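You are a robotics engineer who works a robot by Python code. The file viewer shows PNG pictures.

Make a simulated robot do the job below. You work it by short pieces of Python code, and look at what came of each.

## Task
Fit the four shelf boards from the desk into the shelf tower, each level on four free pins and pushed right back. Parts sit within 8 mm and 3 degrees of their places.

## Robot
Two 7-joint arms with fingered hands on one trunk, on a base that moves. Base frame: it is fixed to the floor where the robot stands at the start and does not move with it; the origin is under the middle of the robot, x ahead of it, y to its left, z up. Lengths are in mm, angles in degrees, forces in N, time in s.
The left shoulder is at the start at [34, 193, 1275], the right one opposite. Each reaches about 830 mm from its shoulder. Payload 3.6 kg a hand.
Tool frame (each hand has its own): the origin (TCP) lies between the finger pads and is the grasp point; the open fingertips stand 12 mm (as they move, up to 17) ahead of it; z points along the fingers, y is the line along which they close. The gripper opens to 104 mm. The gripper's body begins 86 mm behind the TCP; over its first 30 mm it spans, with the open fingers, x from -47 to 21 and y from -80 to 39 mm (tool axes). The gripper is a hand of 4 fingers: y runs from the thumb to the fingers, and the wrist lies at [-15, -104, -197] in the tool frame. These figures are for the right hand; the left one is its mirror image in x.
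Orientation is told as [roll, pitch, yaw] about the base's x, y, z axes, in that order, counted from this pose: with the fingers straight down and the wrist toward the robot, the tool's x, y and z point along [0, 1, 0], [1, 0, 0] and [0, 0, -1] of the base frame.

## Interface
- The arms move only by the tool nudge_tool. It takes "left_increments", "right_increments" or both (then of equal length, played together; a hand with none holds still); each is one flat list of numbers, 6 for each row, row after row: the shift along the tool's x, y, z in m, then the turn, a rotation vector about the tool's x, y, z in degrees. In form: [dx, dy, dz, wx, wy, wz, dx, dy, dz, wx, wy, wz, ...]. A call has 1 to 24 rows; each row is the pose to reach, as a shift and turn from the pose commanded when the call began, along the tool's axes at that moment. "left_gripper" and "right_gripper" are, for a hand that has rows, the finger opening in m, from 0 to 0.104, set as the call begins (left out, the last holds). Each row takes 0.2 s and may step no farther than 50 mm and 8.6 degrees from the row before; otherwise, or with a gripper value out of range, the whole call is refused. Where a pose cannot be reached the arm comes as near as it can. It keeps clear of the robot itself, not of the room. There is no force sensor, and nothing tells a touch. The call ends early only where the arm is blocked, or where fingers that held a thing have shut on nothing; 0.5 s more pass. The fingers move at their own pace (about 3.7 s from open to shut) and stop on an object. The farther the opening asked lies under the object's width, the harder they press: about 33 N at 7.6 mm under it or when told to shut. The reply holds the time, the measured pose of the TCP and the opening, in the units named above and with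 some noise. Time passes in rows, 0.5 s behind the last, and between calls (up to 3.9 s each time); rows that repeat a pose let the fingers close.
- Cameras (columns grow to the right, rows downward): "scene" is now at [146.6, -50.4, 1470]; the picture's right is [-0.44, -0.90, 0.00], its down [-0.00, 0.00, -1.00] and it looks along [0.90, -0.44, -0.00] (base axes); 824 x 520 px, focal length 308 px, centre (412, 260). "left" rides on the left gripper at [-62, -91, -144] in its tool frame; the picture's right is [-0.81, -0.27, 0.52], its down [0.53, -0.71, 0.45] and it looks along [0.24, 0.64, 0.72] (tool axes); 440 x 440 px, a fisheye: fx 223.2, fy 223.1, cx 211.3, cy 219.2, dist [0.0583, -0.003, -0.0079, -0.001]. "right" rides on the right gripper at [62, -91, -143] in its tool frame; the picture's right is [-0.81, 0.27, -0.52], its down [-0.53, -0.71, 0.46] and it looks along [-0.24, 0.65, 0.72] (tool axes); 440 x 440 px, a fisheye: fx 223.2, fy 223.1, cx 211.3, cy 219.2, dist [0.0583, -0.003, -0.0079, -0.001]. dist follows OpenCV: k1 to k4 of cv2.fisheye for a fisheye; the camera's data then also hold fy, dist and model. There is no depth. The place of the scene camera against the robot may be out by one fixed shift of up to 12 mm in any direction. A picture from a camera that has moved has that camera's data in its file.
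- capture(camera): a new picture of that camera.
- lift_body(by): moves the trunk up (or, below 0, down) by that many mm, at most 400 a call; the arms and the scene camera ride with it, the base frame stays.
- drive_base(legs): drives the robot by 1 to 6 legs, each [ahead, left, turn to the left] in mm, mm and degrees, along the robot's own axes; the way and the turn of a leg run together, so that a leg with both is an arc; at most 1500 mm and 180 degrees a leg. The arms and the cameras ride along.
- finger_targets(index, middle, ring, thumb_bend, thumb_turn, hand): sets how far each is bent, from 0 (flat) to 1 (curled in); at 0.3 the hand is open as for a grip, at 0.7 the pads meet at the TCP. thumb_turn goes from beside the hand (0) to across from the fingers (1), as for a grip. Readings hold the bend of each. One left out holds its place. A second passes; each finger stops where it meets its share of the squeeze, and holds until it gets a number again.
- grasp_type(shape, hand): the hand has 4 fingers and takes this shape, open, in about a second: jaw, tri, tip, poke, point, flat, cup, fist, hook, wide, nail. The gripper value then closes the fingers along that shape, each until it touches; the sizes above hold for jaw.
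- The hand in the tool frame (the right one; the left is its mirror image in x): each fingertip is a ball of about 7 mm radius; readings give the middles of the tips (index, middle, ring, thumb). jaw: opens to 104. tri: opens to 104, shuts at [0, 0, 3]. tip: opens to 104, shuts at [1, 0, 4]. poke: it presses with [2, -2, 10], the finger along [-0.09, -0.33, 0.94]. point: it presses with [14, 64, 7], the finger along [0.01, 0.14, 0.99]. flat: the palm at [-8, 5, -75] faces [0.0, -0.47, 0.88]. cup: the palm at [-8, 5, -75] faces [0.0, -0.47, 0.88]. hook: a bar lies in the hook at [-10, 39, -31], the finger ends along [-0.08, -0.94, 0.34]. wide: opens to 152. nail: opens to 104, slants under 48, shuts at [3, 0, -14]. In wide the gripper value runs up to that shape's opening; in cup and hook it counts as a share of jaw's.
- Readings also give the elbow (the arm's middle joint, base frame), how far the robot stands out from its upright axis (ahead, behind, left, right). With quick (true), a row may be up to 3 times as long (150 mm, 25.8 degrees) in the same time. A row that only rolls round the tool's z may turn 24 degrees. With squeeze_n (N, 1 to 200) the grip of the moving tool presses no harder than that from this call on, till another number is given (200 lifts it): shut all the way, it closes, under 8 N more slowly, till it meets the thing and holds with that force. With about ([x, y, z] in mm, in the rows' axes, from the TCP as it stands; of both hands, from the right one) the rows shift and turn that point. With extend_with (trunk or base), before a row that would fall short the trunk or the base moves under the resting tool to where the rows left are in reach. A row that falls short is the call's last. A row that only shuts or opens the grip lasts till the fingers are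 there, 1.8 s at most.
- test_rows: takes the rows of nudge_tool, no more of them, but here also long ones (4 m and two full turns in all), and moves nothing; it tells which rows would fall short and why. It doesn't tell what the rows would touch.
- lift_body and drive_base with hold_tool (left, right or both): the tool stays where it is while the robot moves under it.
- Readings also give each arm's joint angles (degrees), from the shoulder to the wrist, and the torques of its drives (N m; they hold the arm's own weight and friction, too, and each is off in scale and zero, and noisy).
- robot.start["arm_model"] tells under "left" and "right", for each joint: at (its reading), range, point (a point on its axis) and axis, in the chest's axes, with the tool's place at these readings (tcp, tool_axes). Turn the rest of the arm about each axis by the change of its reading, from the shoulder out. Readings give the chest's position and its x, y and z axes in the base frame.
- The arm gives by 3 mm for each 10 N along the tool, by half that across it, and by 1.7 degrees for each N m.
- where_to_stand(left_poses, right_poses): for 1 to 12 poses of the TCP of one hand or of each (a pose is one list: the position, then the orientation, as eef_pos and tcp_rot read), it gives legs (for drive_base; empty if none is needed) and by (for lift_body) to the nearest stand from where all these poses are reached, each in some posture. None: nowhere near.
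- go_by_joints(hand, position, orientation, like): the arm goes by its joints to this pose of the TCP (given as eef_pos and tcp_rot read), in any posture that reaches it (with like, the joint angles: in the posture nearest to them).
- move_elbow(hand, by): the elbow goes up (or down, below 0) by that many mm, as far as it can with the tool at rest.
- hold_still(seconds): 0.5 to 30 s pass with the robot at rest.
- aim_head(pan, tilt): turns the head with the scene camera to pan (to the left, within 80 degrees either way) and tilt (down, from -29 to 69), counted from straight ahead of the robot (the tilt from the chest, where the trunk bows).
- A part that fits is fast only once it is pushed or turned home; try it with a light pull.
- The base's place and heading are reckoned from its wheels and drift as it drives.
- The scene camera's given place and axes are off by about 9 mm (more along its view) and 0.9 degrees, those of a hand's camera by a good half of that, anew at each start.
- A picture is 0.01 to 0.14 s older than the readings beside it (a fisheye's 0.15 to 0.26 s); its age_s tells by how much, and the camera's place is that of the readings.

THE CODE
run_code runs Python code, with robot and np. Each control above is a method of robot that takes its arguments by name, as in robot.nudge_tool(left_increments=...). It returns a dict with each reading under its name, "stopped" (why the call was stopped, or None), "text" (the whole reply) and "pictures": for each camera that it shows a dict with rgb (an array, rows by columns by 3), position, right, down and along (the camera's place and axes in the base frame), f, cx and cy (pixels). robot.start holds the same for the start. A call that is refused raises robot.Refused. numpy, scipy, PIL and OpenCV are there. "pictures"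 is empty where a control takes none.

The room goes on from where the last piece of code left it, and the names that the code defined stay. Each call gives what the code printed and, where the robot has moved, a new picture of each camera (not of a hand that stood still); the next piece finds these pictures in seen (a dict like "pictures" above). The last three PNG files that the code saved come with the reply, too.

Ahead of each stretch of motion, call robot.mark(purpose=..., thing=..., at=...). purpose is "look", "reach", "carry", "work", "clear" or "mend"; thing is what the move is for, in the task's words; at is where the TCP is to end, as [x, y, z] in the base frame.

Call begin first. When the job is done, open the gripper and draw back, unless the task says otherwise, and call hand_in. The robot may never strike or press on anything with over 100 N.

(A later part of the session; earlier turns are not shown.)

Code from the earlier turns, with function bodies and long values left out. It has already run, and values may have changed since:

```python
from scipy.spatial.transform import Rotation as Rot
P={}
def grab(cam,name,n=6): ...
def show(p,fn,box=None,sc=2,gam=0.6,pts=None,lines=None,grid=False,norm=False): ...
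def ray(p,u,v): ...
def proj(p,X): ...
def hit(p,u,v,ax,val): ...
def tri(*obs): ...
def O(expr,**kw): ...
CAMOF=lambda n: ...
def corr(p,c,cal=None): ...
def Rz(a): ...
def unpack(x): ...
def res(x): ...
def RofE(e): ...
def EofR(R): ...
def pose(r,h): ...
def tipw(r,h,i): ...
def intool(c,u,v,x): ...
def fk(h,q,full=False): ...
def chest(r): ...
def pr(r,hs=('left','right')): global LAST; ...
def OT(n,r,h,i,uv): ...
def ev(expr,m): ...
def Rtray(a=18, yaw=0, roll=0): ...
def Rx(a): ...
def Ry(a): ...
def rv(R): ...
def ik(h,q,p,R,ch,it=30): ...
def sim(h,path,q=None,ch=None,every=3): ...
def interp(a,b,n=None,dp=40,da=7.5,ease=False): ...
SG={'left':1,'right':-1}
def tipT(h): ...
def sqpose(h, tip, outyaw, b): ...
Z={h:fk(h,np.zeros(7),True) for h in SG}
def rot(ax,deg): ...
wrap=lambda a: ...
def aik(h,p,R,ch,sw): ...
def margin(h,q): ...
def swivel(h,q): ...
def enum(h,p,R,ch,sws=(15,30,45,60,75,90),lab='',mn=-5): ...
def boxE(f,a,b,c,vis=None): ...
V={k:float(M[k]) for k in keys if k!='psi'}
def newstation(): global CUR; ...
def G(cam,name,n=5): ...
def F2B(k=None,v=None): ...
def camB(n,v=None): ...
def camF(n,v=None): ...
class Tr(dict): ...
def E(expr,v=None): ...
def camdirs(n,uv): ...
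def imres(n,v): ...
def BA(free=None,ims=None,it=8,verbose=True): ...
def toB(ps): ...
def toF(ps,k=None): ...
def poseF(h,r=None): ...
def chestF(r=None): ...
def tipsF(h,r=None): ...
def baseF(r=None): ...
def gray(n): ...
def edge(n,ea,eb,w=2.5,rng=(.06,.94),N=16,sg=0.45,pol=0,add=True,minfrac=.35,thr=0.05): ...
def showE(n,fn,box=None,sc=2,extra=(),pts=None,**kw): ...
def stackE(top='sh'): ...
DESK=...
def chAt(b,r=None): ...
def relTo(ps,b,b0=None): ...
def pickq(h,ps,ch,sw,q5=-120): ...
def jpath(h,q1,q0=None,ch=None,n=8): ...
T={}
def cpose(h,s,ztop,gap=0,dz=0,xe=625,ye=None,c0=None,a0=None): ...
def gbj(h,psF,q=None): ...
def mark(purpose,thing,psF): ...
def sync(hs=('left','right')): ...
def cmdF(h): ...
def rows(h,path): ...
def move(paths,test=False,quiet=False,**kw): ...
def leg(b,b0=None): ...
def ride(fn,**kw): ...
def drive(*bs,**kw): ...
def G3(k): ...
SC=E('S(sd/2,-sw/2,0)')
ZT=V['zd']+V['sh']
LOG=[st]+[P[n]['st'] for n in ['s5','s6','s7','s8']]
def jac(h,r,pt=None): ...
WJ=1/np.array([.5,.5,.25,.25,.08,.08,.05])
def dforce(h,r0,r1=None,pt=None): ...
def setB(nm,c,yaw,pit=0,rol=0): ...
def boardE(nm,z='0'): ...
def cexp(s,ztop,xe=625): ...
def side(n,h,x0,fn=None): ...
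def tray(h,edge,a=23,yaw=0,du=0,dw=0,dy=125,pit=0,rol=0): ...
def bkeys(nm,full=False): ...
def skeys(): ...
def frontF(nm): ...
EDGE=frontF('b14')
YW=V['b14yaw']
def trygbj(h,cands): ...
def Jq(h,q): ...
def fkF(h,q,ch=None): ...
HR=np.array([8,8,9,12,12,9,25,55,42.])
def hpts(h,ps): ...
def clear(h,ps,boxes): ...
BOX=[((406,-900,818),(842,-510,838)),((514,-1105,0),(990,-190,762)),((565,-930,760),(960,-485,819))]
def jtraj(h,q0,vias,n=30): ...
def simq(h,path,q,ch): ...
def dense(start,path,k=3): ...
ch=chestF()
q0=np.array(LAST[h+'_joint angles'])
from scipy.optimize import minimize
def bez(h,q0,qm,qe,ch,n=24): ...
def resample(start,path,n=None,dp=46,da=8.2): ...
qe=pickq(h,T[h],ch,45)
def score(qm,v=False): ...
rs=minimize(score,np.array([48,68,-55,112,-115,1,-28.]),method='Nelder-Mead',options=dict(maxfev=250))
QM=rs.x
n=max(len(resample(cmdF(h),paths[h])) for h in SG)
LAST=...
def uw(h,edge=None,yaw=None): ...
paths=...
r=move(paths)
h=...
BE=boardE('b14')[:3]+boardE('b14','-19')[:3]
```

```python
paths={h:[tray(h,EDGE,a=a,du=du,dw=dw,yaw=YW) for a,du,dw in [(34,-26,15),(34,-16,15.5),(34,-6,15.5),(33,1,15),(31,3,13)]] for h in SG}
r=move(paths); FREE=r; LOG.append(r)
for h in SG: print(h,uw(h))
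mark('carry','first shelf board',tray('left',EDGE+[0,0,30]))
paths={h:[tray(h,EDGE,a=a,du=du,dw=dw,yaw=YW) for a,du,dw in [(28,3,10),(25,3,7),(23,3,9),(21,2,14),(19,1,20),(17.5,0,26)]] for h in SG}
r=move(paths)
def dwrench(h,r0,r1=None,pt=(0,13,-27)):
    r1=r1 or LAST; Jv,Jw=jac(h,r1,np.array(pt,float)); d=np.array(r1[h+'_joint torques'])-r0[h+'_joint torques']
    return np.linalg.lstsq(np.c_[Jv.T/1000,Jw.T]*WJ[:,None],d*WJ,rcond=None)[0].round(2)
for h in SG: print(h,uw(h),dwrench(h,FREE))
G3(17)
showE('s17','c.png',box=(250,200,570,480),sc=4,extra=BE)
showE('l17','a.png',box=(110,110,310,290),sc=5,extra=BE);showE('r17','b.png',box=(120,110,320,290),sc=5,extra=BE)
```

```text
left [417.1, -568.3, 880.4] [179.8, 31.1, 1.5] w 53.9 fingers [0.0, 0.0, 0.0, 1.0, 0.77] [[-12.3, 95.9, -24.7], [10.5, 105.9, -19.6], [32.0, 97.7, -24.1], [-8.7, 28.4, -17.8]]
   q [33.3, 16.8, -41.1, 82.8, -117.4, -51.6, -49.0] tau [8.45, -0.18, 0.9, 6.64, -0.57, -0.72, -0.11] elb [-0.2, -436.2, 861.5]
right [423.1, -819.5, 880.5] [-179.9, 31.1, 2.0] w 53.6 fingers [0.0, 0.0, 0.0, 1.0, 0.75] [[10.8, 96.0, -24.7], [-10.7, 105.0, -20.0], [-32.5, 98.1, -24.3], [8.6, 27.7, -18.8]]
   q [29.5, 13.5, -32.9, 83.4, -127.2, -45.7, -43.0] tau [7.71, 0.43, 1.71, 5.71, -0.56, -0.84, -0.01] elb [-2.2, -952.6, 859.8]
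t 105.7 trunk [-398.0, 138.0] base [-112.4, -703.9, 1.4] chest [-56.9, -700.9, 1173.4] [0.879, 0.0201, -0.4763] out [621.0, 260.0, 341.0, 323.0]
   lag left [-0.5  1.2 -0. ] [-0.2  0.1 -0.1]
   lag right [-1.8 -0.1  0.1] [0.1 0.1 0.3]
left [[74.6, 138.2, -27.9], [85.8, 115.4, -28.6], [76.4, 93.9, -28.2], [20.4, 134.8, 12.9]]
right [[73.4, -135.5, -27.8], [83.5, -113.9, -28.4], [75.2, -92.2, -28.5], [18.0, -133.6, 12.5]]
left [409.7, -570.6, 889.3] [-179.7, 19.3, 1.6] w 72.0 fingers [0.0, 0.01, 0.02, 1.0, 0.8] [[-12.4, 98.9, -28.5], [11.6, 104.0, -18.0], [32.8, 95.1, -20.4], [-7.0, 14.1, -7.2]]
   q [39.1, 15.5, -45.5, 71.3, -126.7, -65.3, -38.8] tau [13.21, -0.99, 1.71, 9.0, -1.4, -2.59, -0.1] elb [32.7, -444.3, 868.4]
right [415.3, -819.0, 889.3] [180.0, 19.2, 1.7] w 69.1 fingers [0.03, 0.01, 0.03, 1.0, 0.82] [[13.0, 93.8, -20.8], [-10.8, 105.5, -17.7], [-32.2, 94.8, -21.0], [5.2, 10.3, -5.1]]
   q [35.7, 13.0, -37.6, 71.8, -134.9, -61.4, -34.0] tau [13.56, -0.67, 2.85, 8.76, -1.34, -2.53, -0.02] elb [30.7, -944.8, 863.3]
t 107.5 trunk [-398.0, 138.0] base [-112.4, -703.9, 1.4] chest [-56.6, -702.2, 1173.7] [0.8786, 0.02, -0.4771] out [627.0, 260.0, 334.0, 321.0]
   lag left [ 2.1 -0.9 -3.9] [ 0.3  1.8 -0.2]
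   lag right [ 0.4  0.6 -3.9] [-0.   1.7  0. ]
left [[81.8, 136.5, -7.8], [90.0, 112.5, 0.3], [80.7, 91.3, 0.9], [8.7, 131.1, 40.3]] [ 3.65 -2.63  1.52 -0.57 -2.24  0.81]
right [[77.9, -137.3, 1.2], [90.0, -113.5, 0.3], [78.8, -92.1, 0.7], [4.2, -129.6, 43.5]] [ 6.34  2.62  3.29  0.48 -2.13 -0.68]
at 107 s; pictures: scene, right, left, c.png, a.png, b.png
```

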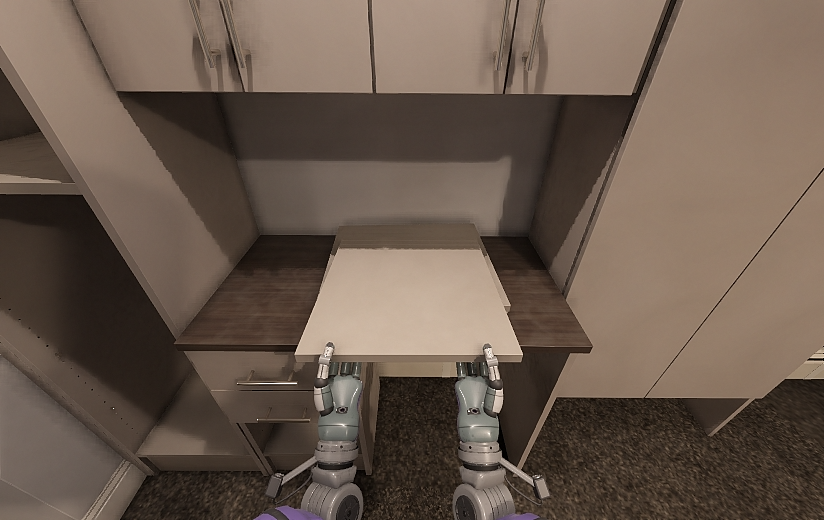

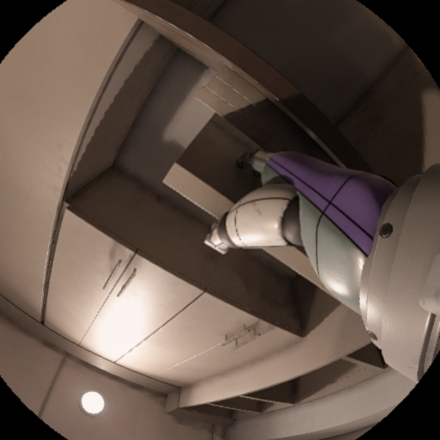

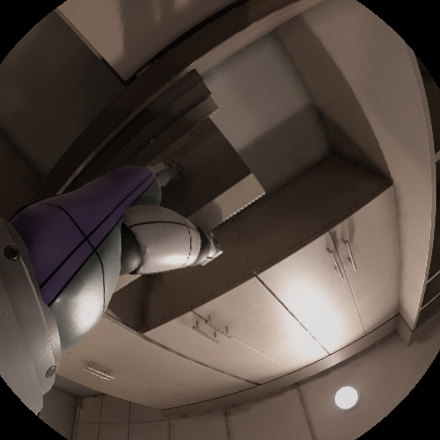

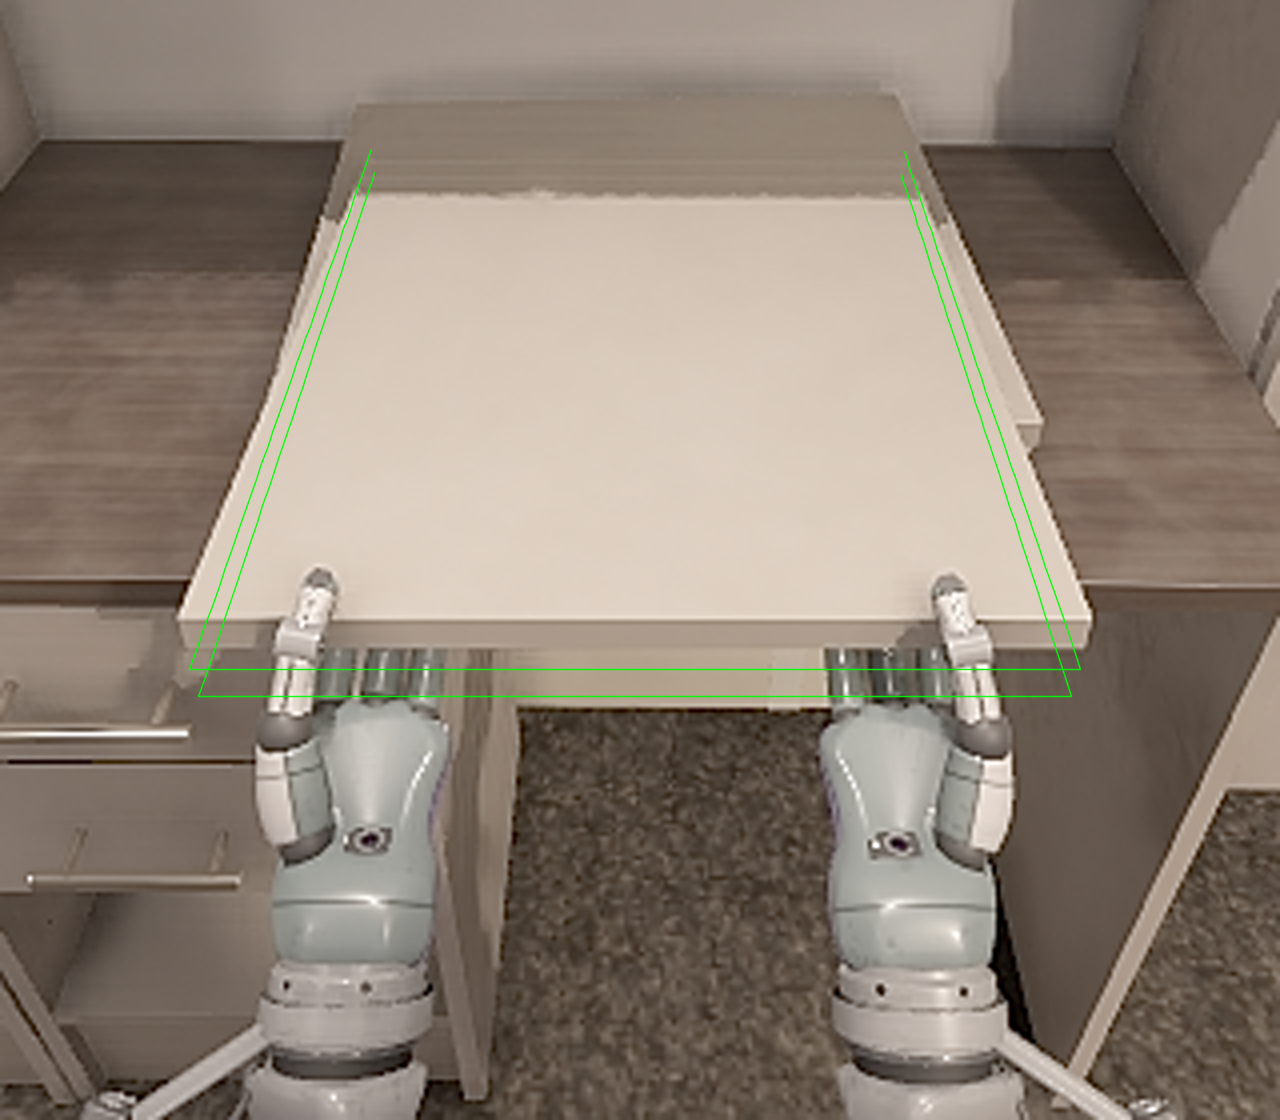

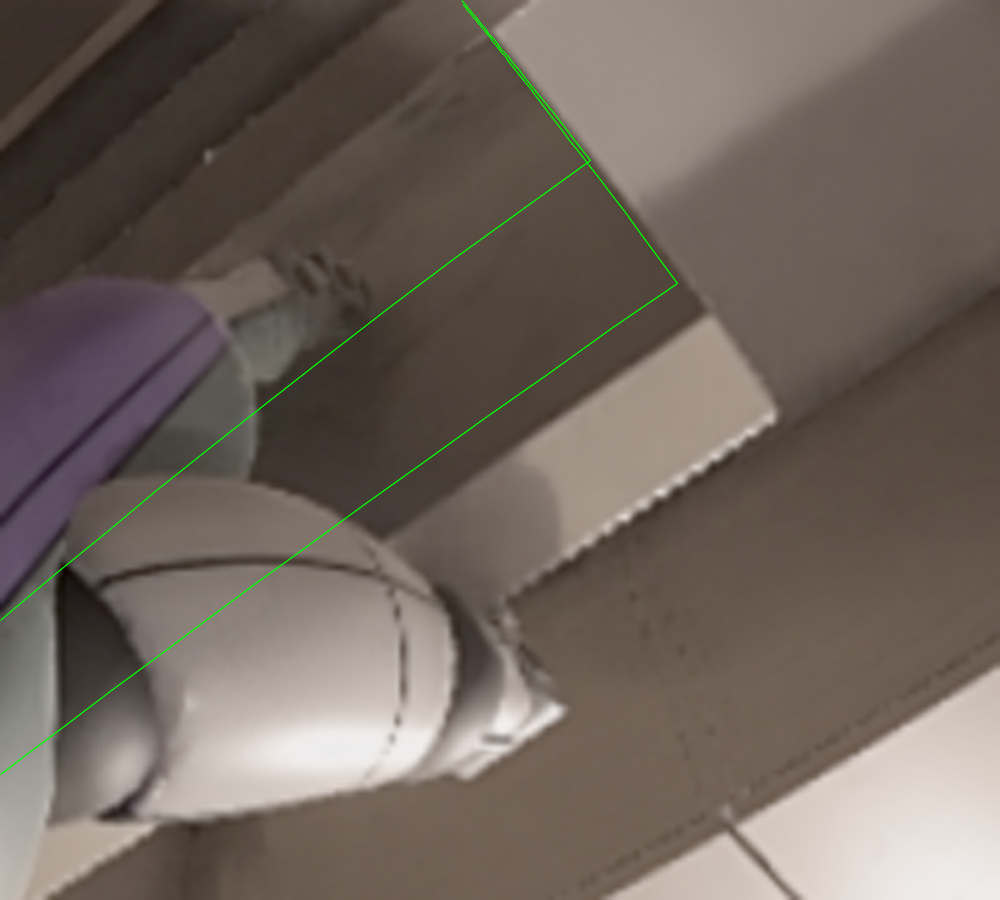

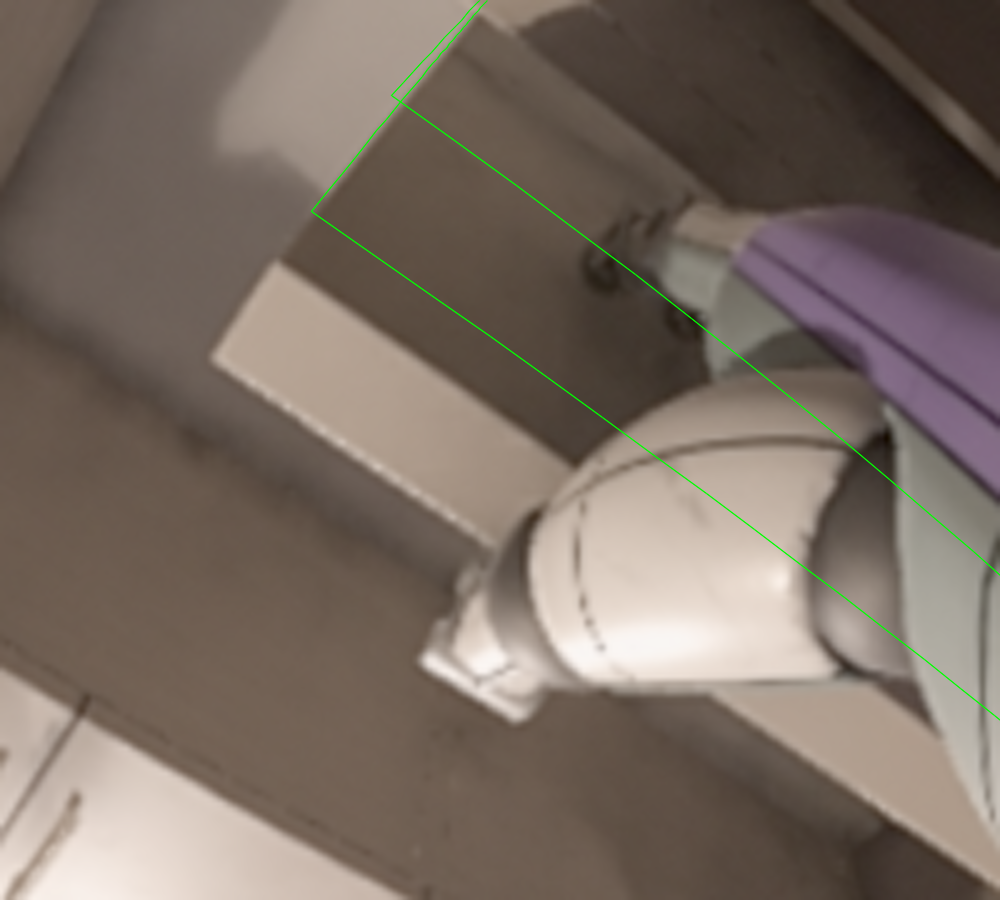

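```python
LOAD1=LAST
mark('mend','first shelf board (set down to grip anew)',tray('right',EDGE,du=-45))
seq=[(20,1,19),(23,2,12),(27,3,10),(31,3,13),(33,0,15),(34,-10,15),(34,-25,14),(35,-42,12)]
paths={h:[tray(h,EDGE,a=a,du=du,dw=dw,yaw=YW) for a,du,dw in seq] for h in SG}
paths['right']+=[tray('right',EDGE,a=a,du=du,dw=dw,yaw=YW,dy=130) for a,du,dw in [(42,-55,6),(50,-62,0),(58,-64,-6),(66,-64,-12)]]
paths['left']+=[tray('left',EDGE,a=a,du=du,dw=dw,yaw=YW) for a,du,dw in [(33,-62,5),(30,-85,-5),(28,-105,-14),(26,-115,-20)]]
r=move(paths); LOG.append(r)
LAST=robot.grasp_type(shape='flat',hand='left'); pr(LAST,['left'])
def pinch(edge,yaw=0,du=35,dw=0,dy=-135,pit=0,rol=0,a=90):
    Rb=Rz(yaw)@Ry(pit)@Rx(rol); return np.array(edge,float)+Rb@[du,dy,dw-9.5],Rb@Rtray(a)
mark('reach','first shelf board (front edge)',pinch(EDGE,YW))
r=move({'right':interp(cmdF('right'),pinch(EDGE,YW,du=-30),n=5)},right_gripper=0.06); LOG.append(r); pr(r,['left'])
G3(18)
showE('s18','c.png',box=(220,300,600,520),sc=4,extra=BE,pts=np.r_[tipsF('left'),tipsF('right')]); show('l18','a.png',sc=3,grid=20)
```

```text
left [298.0, -571.5, 847.1] [-180.0, 26.3, 1.6] w 53.9 fingers [0.0, 0.0, 0.0, 1.0, 0.75] [[-11.7, 96.5, -25.2], [10.9, 106.4, -20.0], [32.5, 98.2, -23.6], [-10.6, 27.6, -18.1]]
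   q [21.2, 20.1, -46.6, 84.6, -127.4, -67.9, -44.6] tau [4.89, -0.14, 0.37, 5.9, -0.69, -0.93, -0.15] elb [-64.4, -420.9, 863.8]
right [373.7, -826.9, 849.0] [-179.5, 66.0, 2.1] w 53.7 fingers [0.0, 0.0, 0.0, 1.0, 0.77] [[10.2, 96.0, -23.7], [-11.6, 105.6, -19.7], [-32.6, 97.2, -23.8], [8.7, 27.7, -16.9]]
   q [11.1, 14.9, -25.7, 117.6, -51.9, -34.4, -120.6] tau [3.46, 0.85, 0.98, 6.01, -0.52, 0.61, -0.04] elb [-100.8, -960.7, 862.8]
t 110.5 trunk [-398.0, 138.0] base [-112.4, -703.9, 1.4] chest [-57.0, -701.2, 1172.3] [0.8789, 0.02, -0.4765] out [516.0, 260.0, 358.0, 327.0]
   lag left [ 1.   1.4 -0.5] [-0.   0.3 -0.1]
   lag right [-1.  -1.1  0.6] [ 0.2  0.  -0. ]
left [299.7, -574.1, 847.3] [-180.0, 26.2, 1.6] w 95.8 flat [0.0, 0.0, 0.0, 0.34, 0.19] [[-11.7, 96.5, -25.2], [10.9, 106.4, -20.0], [32.5, 98.2, -23.6], [-42.7, 53.1, -43.0]]
   q [21.3, 20.0, -46.6, 84.4, -127.4, -67.9, -44.6] tau [4.03, 0.53, 0.58, 6.39, -0.55, -0.79, -0.13] elb [-62.3, -420.0, 862.8]
t 111.4 trunk [-398.0, 138.0] base [-112.4, -703.9, 1.4] chest [-57.0, -701.5, 1172.5] [0.879, 0.0201, -0.4764] out [516.0, 260.0, 357.0, 327.0]
STOPPED stopped in row 1 (left hand): the held thing left the tool; the commanded pose is now the measured one
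right [374.8, -824.7, 847.9] [-179.3, 66.9, 2.4] w 85.1 jaw [0.35, 0.36, 0.38, 0.82, 0.83] [[7.0, 53.6, 2.2], [-11.6, 50.3, 5.0], [-27.9, 48.7, -0.1], [4.5, -9.2, 1.3]]
   q [11.7, 15.6, -26.3, 118.0, -50.0, -35.7, -121.6] tau [3.72, 0.78, 0.92, 6.16, -0.46, 0.45, -0.07] elb [-98.0, -967.7, 865.6]
t 111.8 trunk [-398.0, 139.0] base [-112.4, -703.9, 1.4] chest [-56.9, -701.5, 1172.5] [0.879, 0.0201, -0.4764] out [516.0, 260.0, 357.0, 331.0]
   lag right [-14.6   6.   19.8] [  0.5 -23.1   0. ]
STOPPED stopped in row 1 (left hand): the held thing left the tool; the commanded pose is now the measured one
left [299.7, -574.2, 847.3] [-180.0, 26.3, 1.6] w 95.8 flat [0.0, 0.0, 0.0, 0.7, 0.01] [[-11.7, 96.5, -25.2], [10.9, 106.4, -20.0], [32.5, 98.2, -23.6], [-40.6, 55.7, -45.5]]
   q [21.3, 20.0, -46.6, 84.4, -127.4, -67.9, -44.6] tau [4.03, 0.83, 0.47, 5.89, -0.61, -0.84, -0.11] elb [-62.3, -420.0, 862.8]
t 111.8 trunk [-398.0, 139.0] base [-112.4, -703.9, 1.4] chest [-56.9, -701.5, 1172.5] [0.879, 0.0201, -0.4764] out [516.0, 260.0, 357.0, 331.0]
at 112 s; pictures: scene, right, left, c.png, a.png
```

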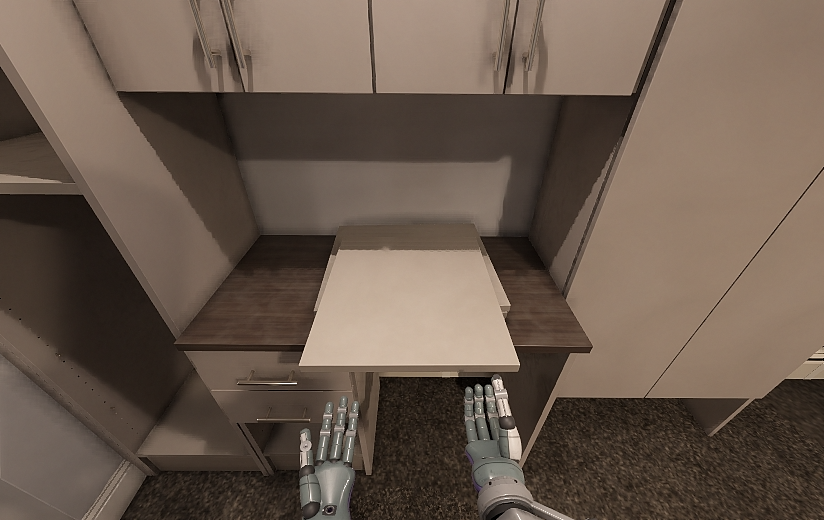

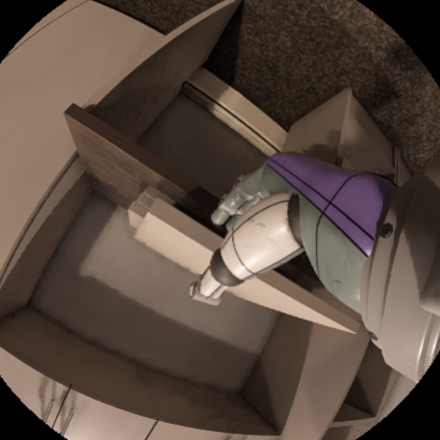

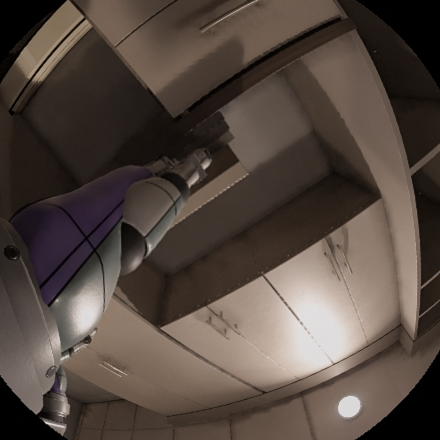

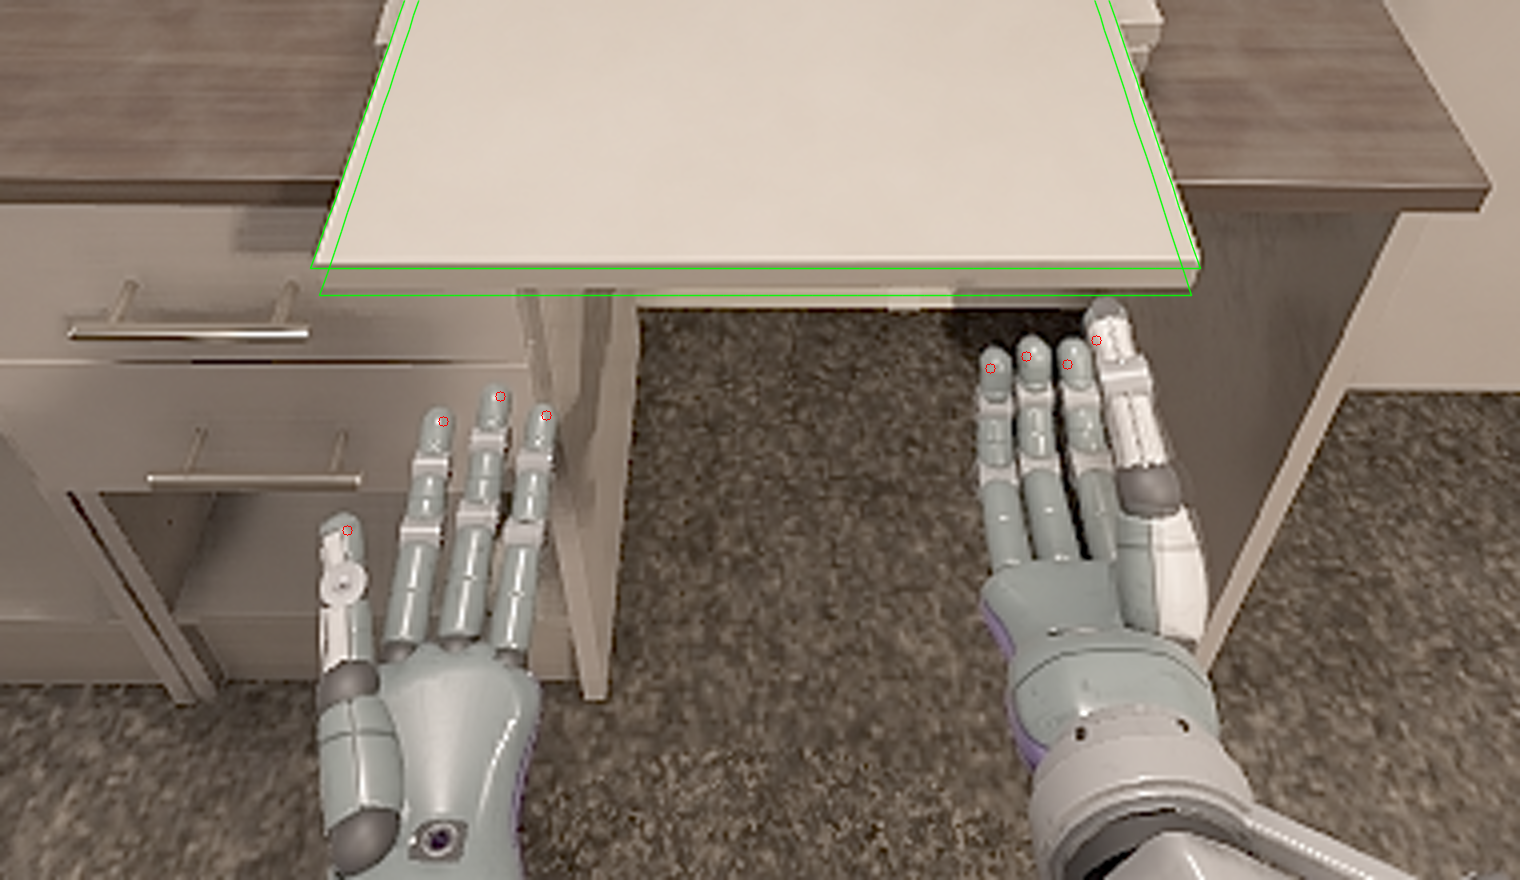

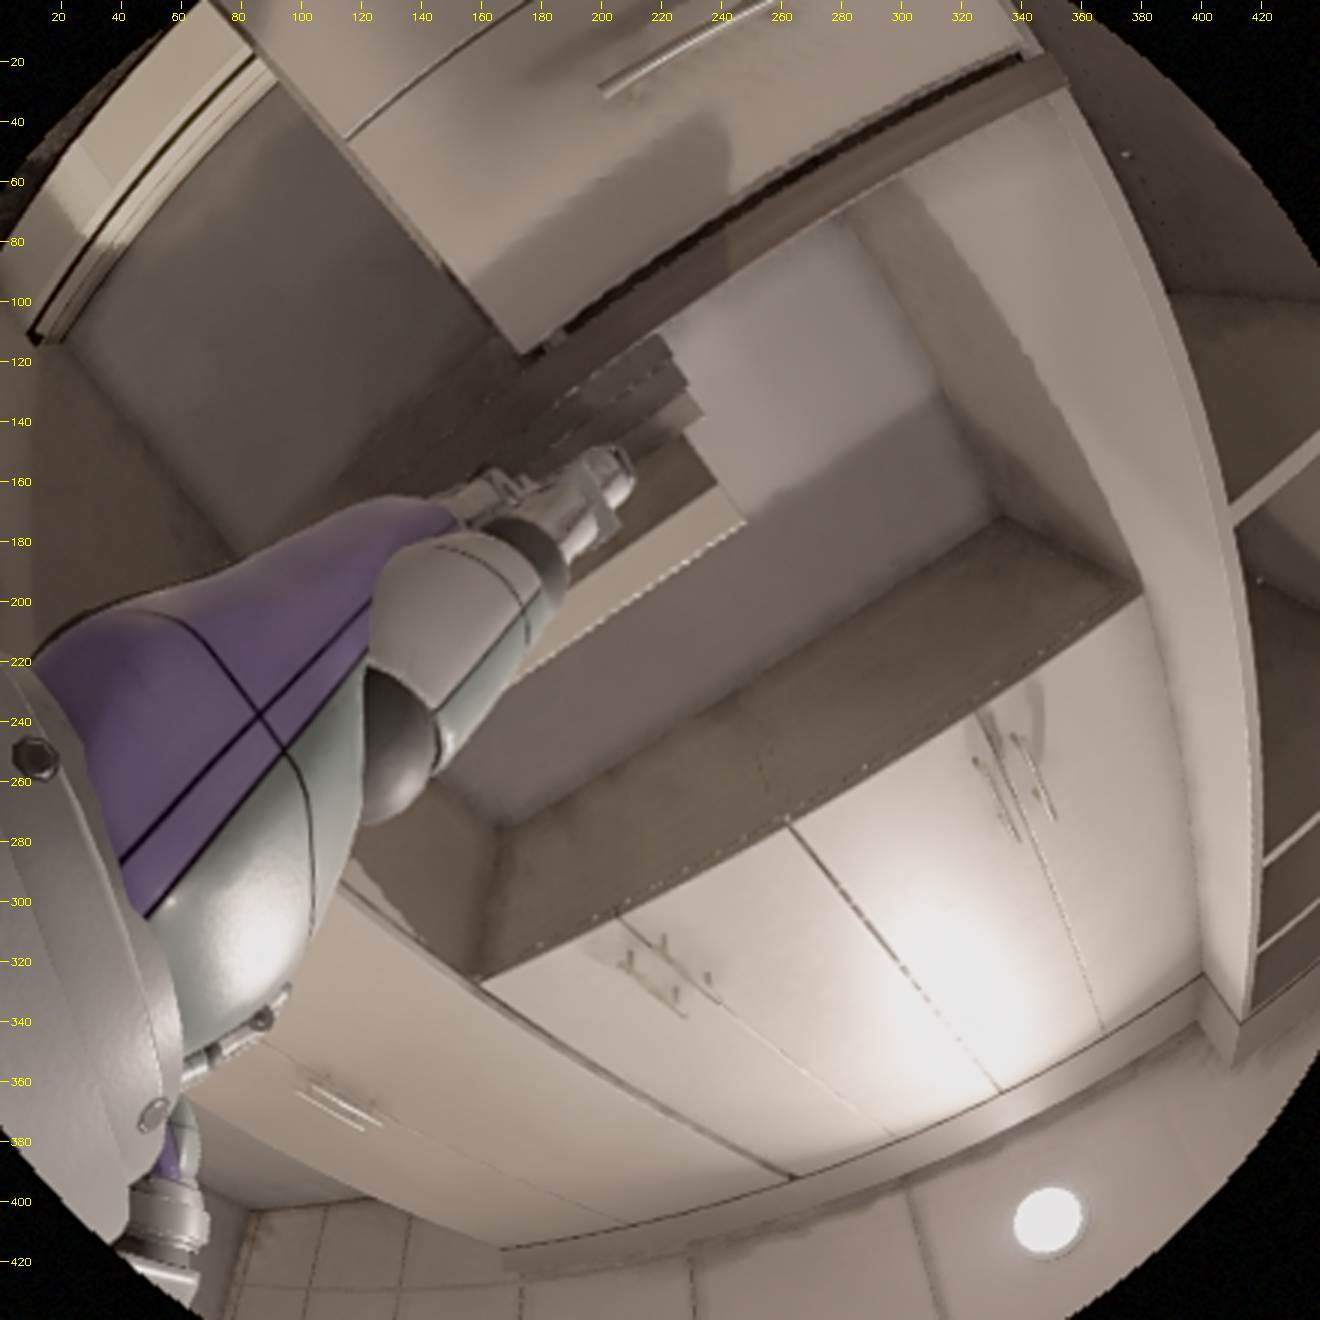

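```python
sync()
setB('b18',[V['b14x']+2,V['b14y'],ZT],YW)
for rep in range(2):
    [edge('s18',a,b,w=3) for a,b in boardE('b18')[:3]+DESK]
    SD=BA(free=bkeys('b18'),ims=['s18'],verbose=rep)
EDGE=frontF('b18'); YW=V['b18yaw']; print(EDGE,YW)
p,R=poseF('left'); cs,cl=camF('s18'),camF('l18')
for nm,a,c in [('base',(310,510),(127,248)),('mcp',(307,472),(171,190)),('ip',(305.5,445),(194,168)),('tip',(305.5,432),(203,157)),('belly',(309,490),(149,205))]:
    X,e=tri((cs,*a),(cl,*c)); t=R.T@(X-p); print(nm,t.round(0),e,'w26 %.1f'%(-t[1]*np.sin(np.radians(26))+t[2]*np.cos(np.radians(26))))
# silhouette of the thumb on the palm side: height (a=26) of the rays at the thumb's distance
for uv,dist in [((178,212),118),((160,235),95),((150,252),80),((135,273),72),((188,195),135),((207,174),160)]:
    o,d=ray(cl,*uv); t=R.T@(o+d*dist-p); print(uv,t.round(0),'w26 %.1f u %.1f'%(-t[1]*np.sin(np.radians(26))+t[2]*np.cos(np.radians(26)),t[1]*np.cos(np.radians(26))+t[2]*np.sin(np.radians(26))))
for t in LAST['left_fingertips']: print('w26 %.1f u %.1f'%(7-t[1]*np.sin(np.radians(26))+t[2]*np.cos(np.radians(26)),t[1]*np.cos(np.radians(26))+t[2]*np.sin(np.radians(26))))
# gravity model of the arms from the free readings
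def greg(h,r):
    cR=chest(r)[1]; g=cR.T@[0,0,9.81]; q=r[h+'_joint angles']; _,_,pts,axs=fk(h,q,True); A=np.zeros((7,28)); Rr=np.eye(3)
    for l in range(7):
        Rr=Rr@rot(Z[h][3][l],q[l])
        for j in range(l+1):
            A[j,4*l]=np.cross(axs[j],(pts[l]-pts[j])/1000)@g
            for k in range(3): A[j,4*l+1+k]=np.cross(axs[j],Rr[:,k]*(SG[h] if k==1 else 1))@g*0.05
    o=np.zeros((7,14)); o[:,(0 if h=='left' else 7):][:,:7]=np.eye(7)*0.2
    return np.c_[A,o]
def fitG():
    global GP_
    A=np.vstack([greg(h,r)*WJ[:,None] for r in LOG for h in SG]); b=np.concatenate([np.array(r[h+'_joint torques'])*WJ for r in LOG for h in SG])
    GP_=np.linalg.solve(A.T@A+np.eye(42)*.3,A.T@b); print('grav rms',(((A@GP_-b).reshape(-1,7)/WJ).std(0)).round(2))
fitG()
def ext(h,r=None,pt=(0,0,0),cols=(0,1,2,3,4,5)):
    r=r or LAST; Jv,Jw=jac(h,r,np.array(pt,float)); d=np.array(r[h+'_joint torques'])-greg(h,r)@GP_
    return np.linalg.lstsq(np.c_[Jv.T/1000,Jw.T][:,list(cols)]*WJ[:,None],d*WJ,rcond=None)[0].round(2)
for h in SG: print(ext(h,LOAD1,(0,100,-20)),ext(h,LOAD1,(0,100,-20),(2,4)))
```

```text
b18x=626.80±0.7 b18y=-705.15±0.6 b18yaw=0.73±0.2
rms {'s18': 0.18}
[ 409.238 -707.924  837.584] 0.7293380731263123
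base [-11. -30. -95.] [1.8, 1.8] w26 -72.1
mcp [-26.  10. -75.] [1.1, 1.1] w26 -71.2
ip [-38.  40. -56.] [0.9, 0.9] w26 -67.4
tip [-44.  58. -47.] [1.8, 1.8] w26 -67.2
belly [-19.  -7. -88.] [1.8, 1.8] w26 -75.8
(178, 212) [-25.  -2. -69.] w26 -60.7 u -32.0
(160, 235) [-22. -24. -84.] w26 -64.8 u -58.3
(150, 252) [-23. -38. -93.] w26 -67.4 u -74.9
(135, 273) [ -21.  -47. -100.] w26 -68.8 u -86.3
(188, 195) [-30.  15. -59.] w26 -60.0 u -12.2
(207, 174) [-42.  40. -45.] w26 -57.4 u 16.0
w26 -58.0 u 75.7
w26 -57.6 u 86.9
w26 -57.3 u 77.9
w26 -58.3 u 30.1
grav rms [0.42 0.42 0.24 0.25 0.07 0.07 0.04]
[-1.69 -1.53  6.17 -0.46 -0.28  0.66] [ 5.2  -0.73]
[ 0.74  0.88  6.97  0.27 -0.29 -0.3 ] [ 7.42 -0.1 ]
at 112 s; pictures: none, as the robot has not moved
```

```python
COP=np.array([-4,65.8,-32.2])
def flat(edge,yaw=0,du=170,dw=0,dy=-35,pit=0,rol=0,a=26.5,hy=-25):
    Rb=Rz(yaw)@Ry(pit)@Rx(rol); R=Rb@Rz(hy)@Rtray(a); return np.array(edge,float)+Rb@[du,dy,dw-19]-R@COP,R
E1=EDGE+Rz(YW)@[-72,0,0]
pR=interp(cmdF('right'),pinch(EDGE,YW,du=-22),n=5)+[pinch(EDGE,YW,du=d) for d in (-8,8,22,32,35)]
pL=interp(cmdF('left'),flat(E1,YW,dw=-16),n=10)
sim('left',pL,ch=chestF(),every=9); sim('right',pR+[pinch(E1,YW)],ch=chestF(),every=5)
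move({'left':pL,'right':pR},test=True)
r=move({'left':pL,'right':pR},right_gripper=0.06); LOG.append(r)
for h in SG: print(h,uw(h))
G3(19); BE=boardE('b18')[:3]+boardE('b18','-19')[:3]
showE('s19','c.png',box=(220,300,600,520),sc=4,extra=BE,pts=np.r_[tipsF('left'),tipsF('right')])
```

```text
left 0 [  24.   19.  -48.   83. -127.  -65.  -44.] err 0 0 elb [ -52. -431.  860.] wr [ 129. -607.  718.]
left 9 [  55.    4.  -60.   48. -133.  -57.  -19.] err 0 0 elb [ 105. -515.  890.] wr [ 294. -666.  731.]
right 0 [  14.   18.  -28.  120.  -41.  -42. -127.] err 0 0 elb [ -96. -980.  865.] wr [ 148. -825.  881.]
right 5 [  28.   21.  -29.  121.  -13.  -66. -141.] err 0 0 elb [ -24. -995.  866.] wr [ 206. -830.  933.]
right 10 [  23.   22.  -30.  125.  -15.  -66. -140.] err 0 0 elb [  -49. -1001.   868.] wr [ 177. -831.  933.]
every row is in reach
left fingertips at the last pose, as now bent (base frame): [[547.0, -731.0, 796.0], [548.0, -757.0, 796.0], [532.0, -773.0, 796.0], [518.0, -687.0, 794.0]]
right fingertips at the last pose, as now bent (base frame): [[462.0, -836.0, 791.0], [461.0, -819.0, 791.0], [456.0, -803.0, 790.0], [460.0, -831.0, 865.0]]
left [473.9, -712.4, 859.5] [179.9, 26.4, -23.0] w 95.8 flat [0.0, 0.0, 0.0, 0.32, 0.0] [[-11.7, 96.5, -25.2], [10.9, 106.4, -20.0], [32.5, 98.2, -23.6], [-41.1, 57.2, -47.6]]
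   q [55.2, 3.9, -60.2, 47.2, -132.5, -57.9, -18.4] tau [13.65, -3.49, 1.38, 5.61, -0.28, -1.07, -0.19] elb [109.1, -510.2, 891.8]
right [457.0, -831.5, 827.4] [-28.2, 90.0, 153.8] w 62.1 jaw [0.47, 0.47, 0.47, 0.45, 0.99] [[6.2, 37.4, 3.6], [-11.4, 36.9, 3.9], [-26.5, 37.7, 0.7], [0.1, -37.7, 3.4]]
   q [35.2, 19.6, -29.2, 112.8, -9.1, -63.9, -142.7] tau [8.66, 1.47, 2.77, 5.82, -0.37, 0.58, -0.04] elb [29.6, -984.3, 869.1]
t 114.7 trunk [-398.0, 139.0] base [-112.4, -703.9, 1.4] chest [-56.8, -701.6, 1172.0] [0.8786, 0.0201, -0.4771] out [669.0, 260.0, 268.0, 354.0]
   lag left [-0.8  1.5 -1.3] [-0.1 -0.1  0.2]
   lag right [-0.6 -1.8 -0.7] [0.  0.  0.1]
left [[128.3, -39.4, -43.6], [129.0, -64.6, -43.3], [111.8, -80.5, -42.8], [99.7, 6.2, -46.2]]
right [[38.0, -143.0, -47.6], [38.2, -125.4, -47.1], [35.0, -110.3, -47.9], [37.8, -136.9, 27.5]]
at 115 s; pictures: scene, right, left, c.png
```

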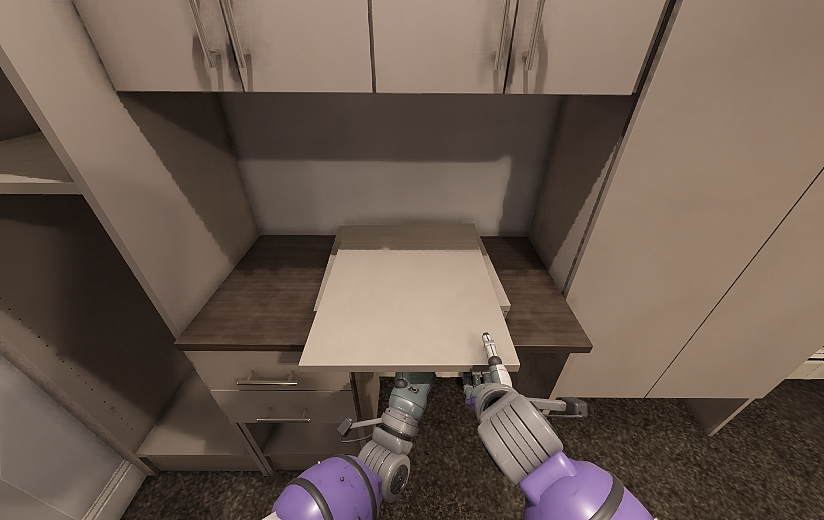

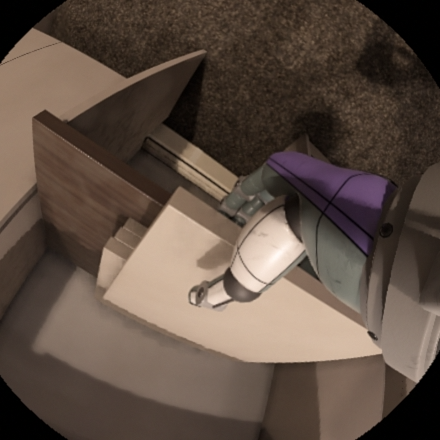

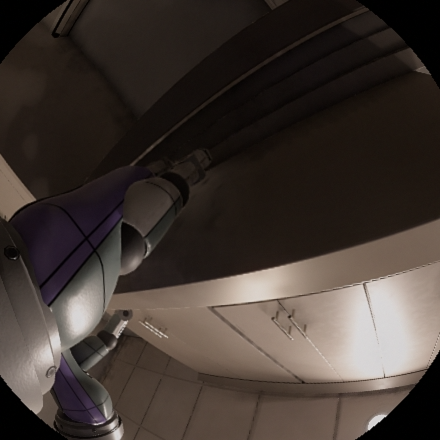

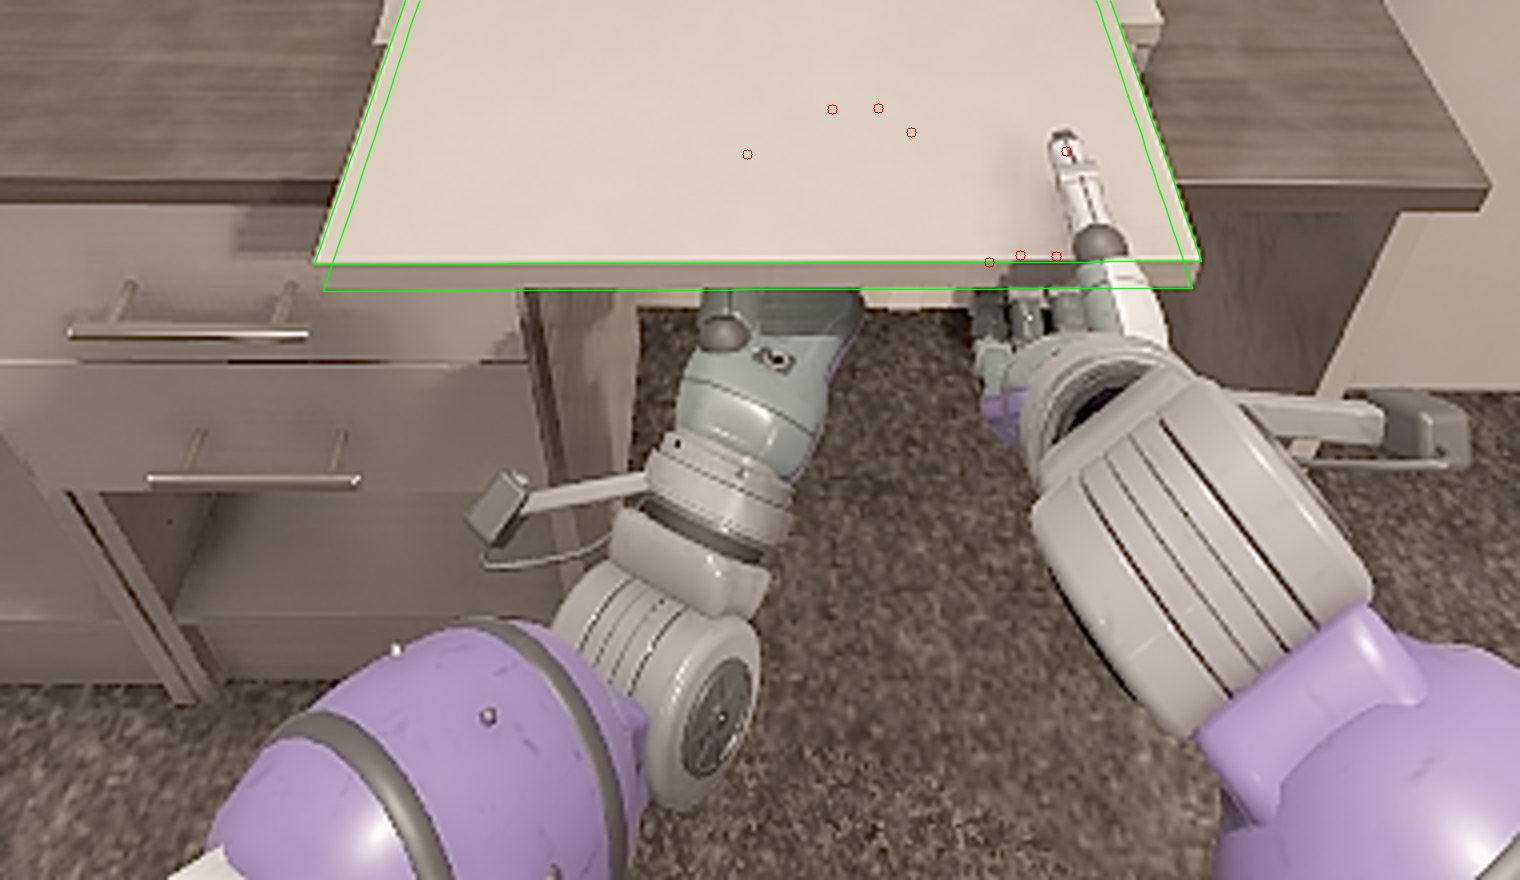

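```python
from scipy.optimize import nnls
fitG()
CD=[]
for h in SG:
    CD+=[(h,P['s10']['st'],2,cpose(h,.2,ZT,gap=-19,dz=3)),(h,P['s11']['st'],2,cpose(h,1,ZT,gap=-15,dz=3)),(h,LOAD1,3,tray(h,frontF('b14'),a=17.5,du=0,dw=26,yaw=V['b14yaw']))]
def fitC():
    global CJ
    A=[];b=[]
    for h,r,k,c in CD:
        m=toF(pose(r,h),k); lag=np.r_[m[0]-c[0],rv(m[1]@c[1].T)*300]; Jv,Jw=jac(h,r,np.zeros(3)); d=np.array(r[h+'_joint torques'])-greg(h,r)@GP_
        A.append(-np.r_[Jv,Jw*300]*d); b.append(lag)
    A=np.vstack(A);b=np.concatenate(b); CJ=nnls(A,b)[0]; print('deg/Nm',np.degrees(CJ),'rms',(A@CJ-b).std())
fitC()
r=move({'right':[cmdF('right')]},right_gripper=0.0)
print(uw('right'),ext('right'))
mark('carry','first shelf board',pinch(E1,YW))
r=move({'right':interp(cmdF('right'),pinch(E1,YW,dw=1),n=7,ease=True)})
print(uw('right',E1),ext('right'))
G3(20); setB('b20',E1+Rz(YW)@[V['sw']/2,0,0],YW)
for rep in range(2):
    [edge('s20',a,b,w=4) for a,b in boardE('b20')[:3]+DESK]
    SD=BA(free=bkeys('b20'),ims=['s20'],verbose=rep)
print(frontF('b20'),E1)
showE('s20','c.png',box=(220,200,600,520),sc=3,extra=boardE('b20'),pts=np.r_[tipsF('left'),tipsF('right')])
```

```text
grav rms [0.41 0.42 0.24 0.25 0.07 0.07 0.04]
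deg/Nm [0.019 0.012 0.09  0.082 0.287 0.216 0.   ] rms 1.7584254932844303
right [457.0, -831.9, 827.3] [79.6, 89.7, -98.4] w 10.8 jaw [0.67, 0.67, 0.66, 0.62, 1.0] [[4.9, 10.6, 3.6], [-11.6, 11.9, 4.2], [-28.0, 12.5, 1.1], [0.2, -17.0, 2.1]]
   q [35.3, 19.6, -29.3, 112.7, -9.3, -64.1, -142.8] tau [9.76, -0.13, 1.99, 5.97, -0.07, 1.07, 0.05] elb [29.6, -984.3, 869.1]
t 117.1 trunk [-398.0, 139.0] base [-112.4, -704.0, 1.4] chest [-56.9, -701.7, 1172.0] [0.8787, 0.02, -0.477] out [669.0, 260.0, 268.0, 354.0]
   lag right [-0.6 -2.2 -0.8] [-0.3  0.1  0.1]
[[37.9, -142.2, -20.9], [38.5, -125.7, -22.2], [35.4, -109.3, -22.9], [36.5, -137.3, 6.7]] [ 2.54  3.37  0.41  0.09  0.22 -0.27]
right [387.9, -830.8, 827.9] [28.3, 89.6, -150.0] w 10.5 jaw [0.67, 0.66, 0.66, 0.62, 1.0] [[4.7, 11.9, 3.9], [-11.6, 11.9, 4.2], [-28.0, 12.5, 1.1], [-0.7, -15.9, 1.5]]
   q [23.9, 22.1, -30.0, 125.0, -15.2, -66.7, -140.2] tau [5.95, 1.53, 2.82, 7.84, -1.01, 0.68, 0.12] elb [-29.9, -996.3, 870.3]
t 118.9 trunk [-398.0, 139.0] base [-112.3, -703.9, 1.4] chest [-56.8, -701.7, 1173.5] [0.8782, 0.02, -0.4778] out [670.0, 260.0, 269.0, 367.0]
   lag right [ 2.3  1.2 -1.2] [-0.2  0.4 -0.2]
[[41.1, -138.6, -21.6], [41.5, -122.3, -21.6], [38.4, -105.9, -22.3], [38.9, -133.1, 6.2]] [-6.09 -1.68  5.46  0.14 -0.05 -0.01]

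rms {'s20': 0.22}
[ 337.244 -708.84   837.584] [ 337.244 -708.84   837.584]
at 119 s; pictures: scene, right, c.png
```

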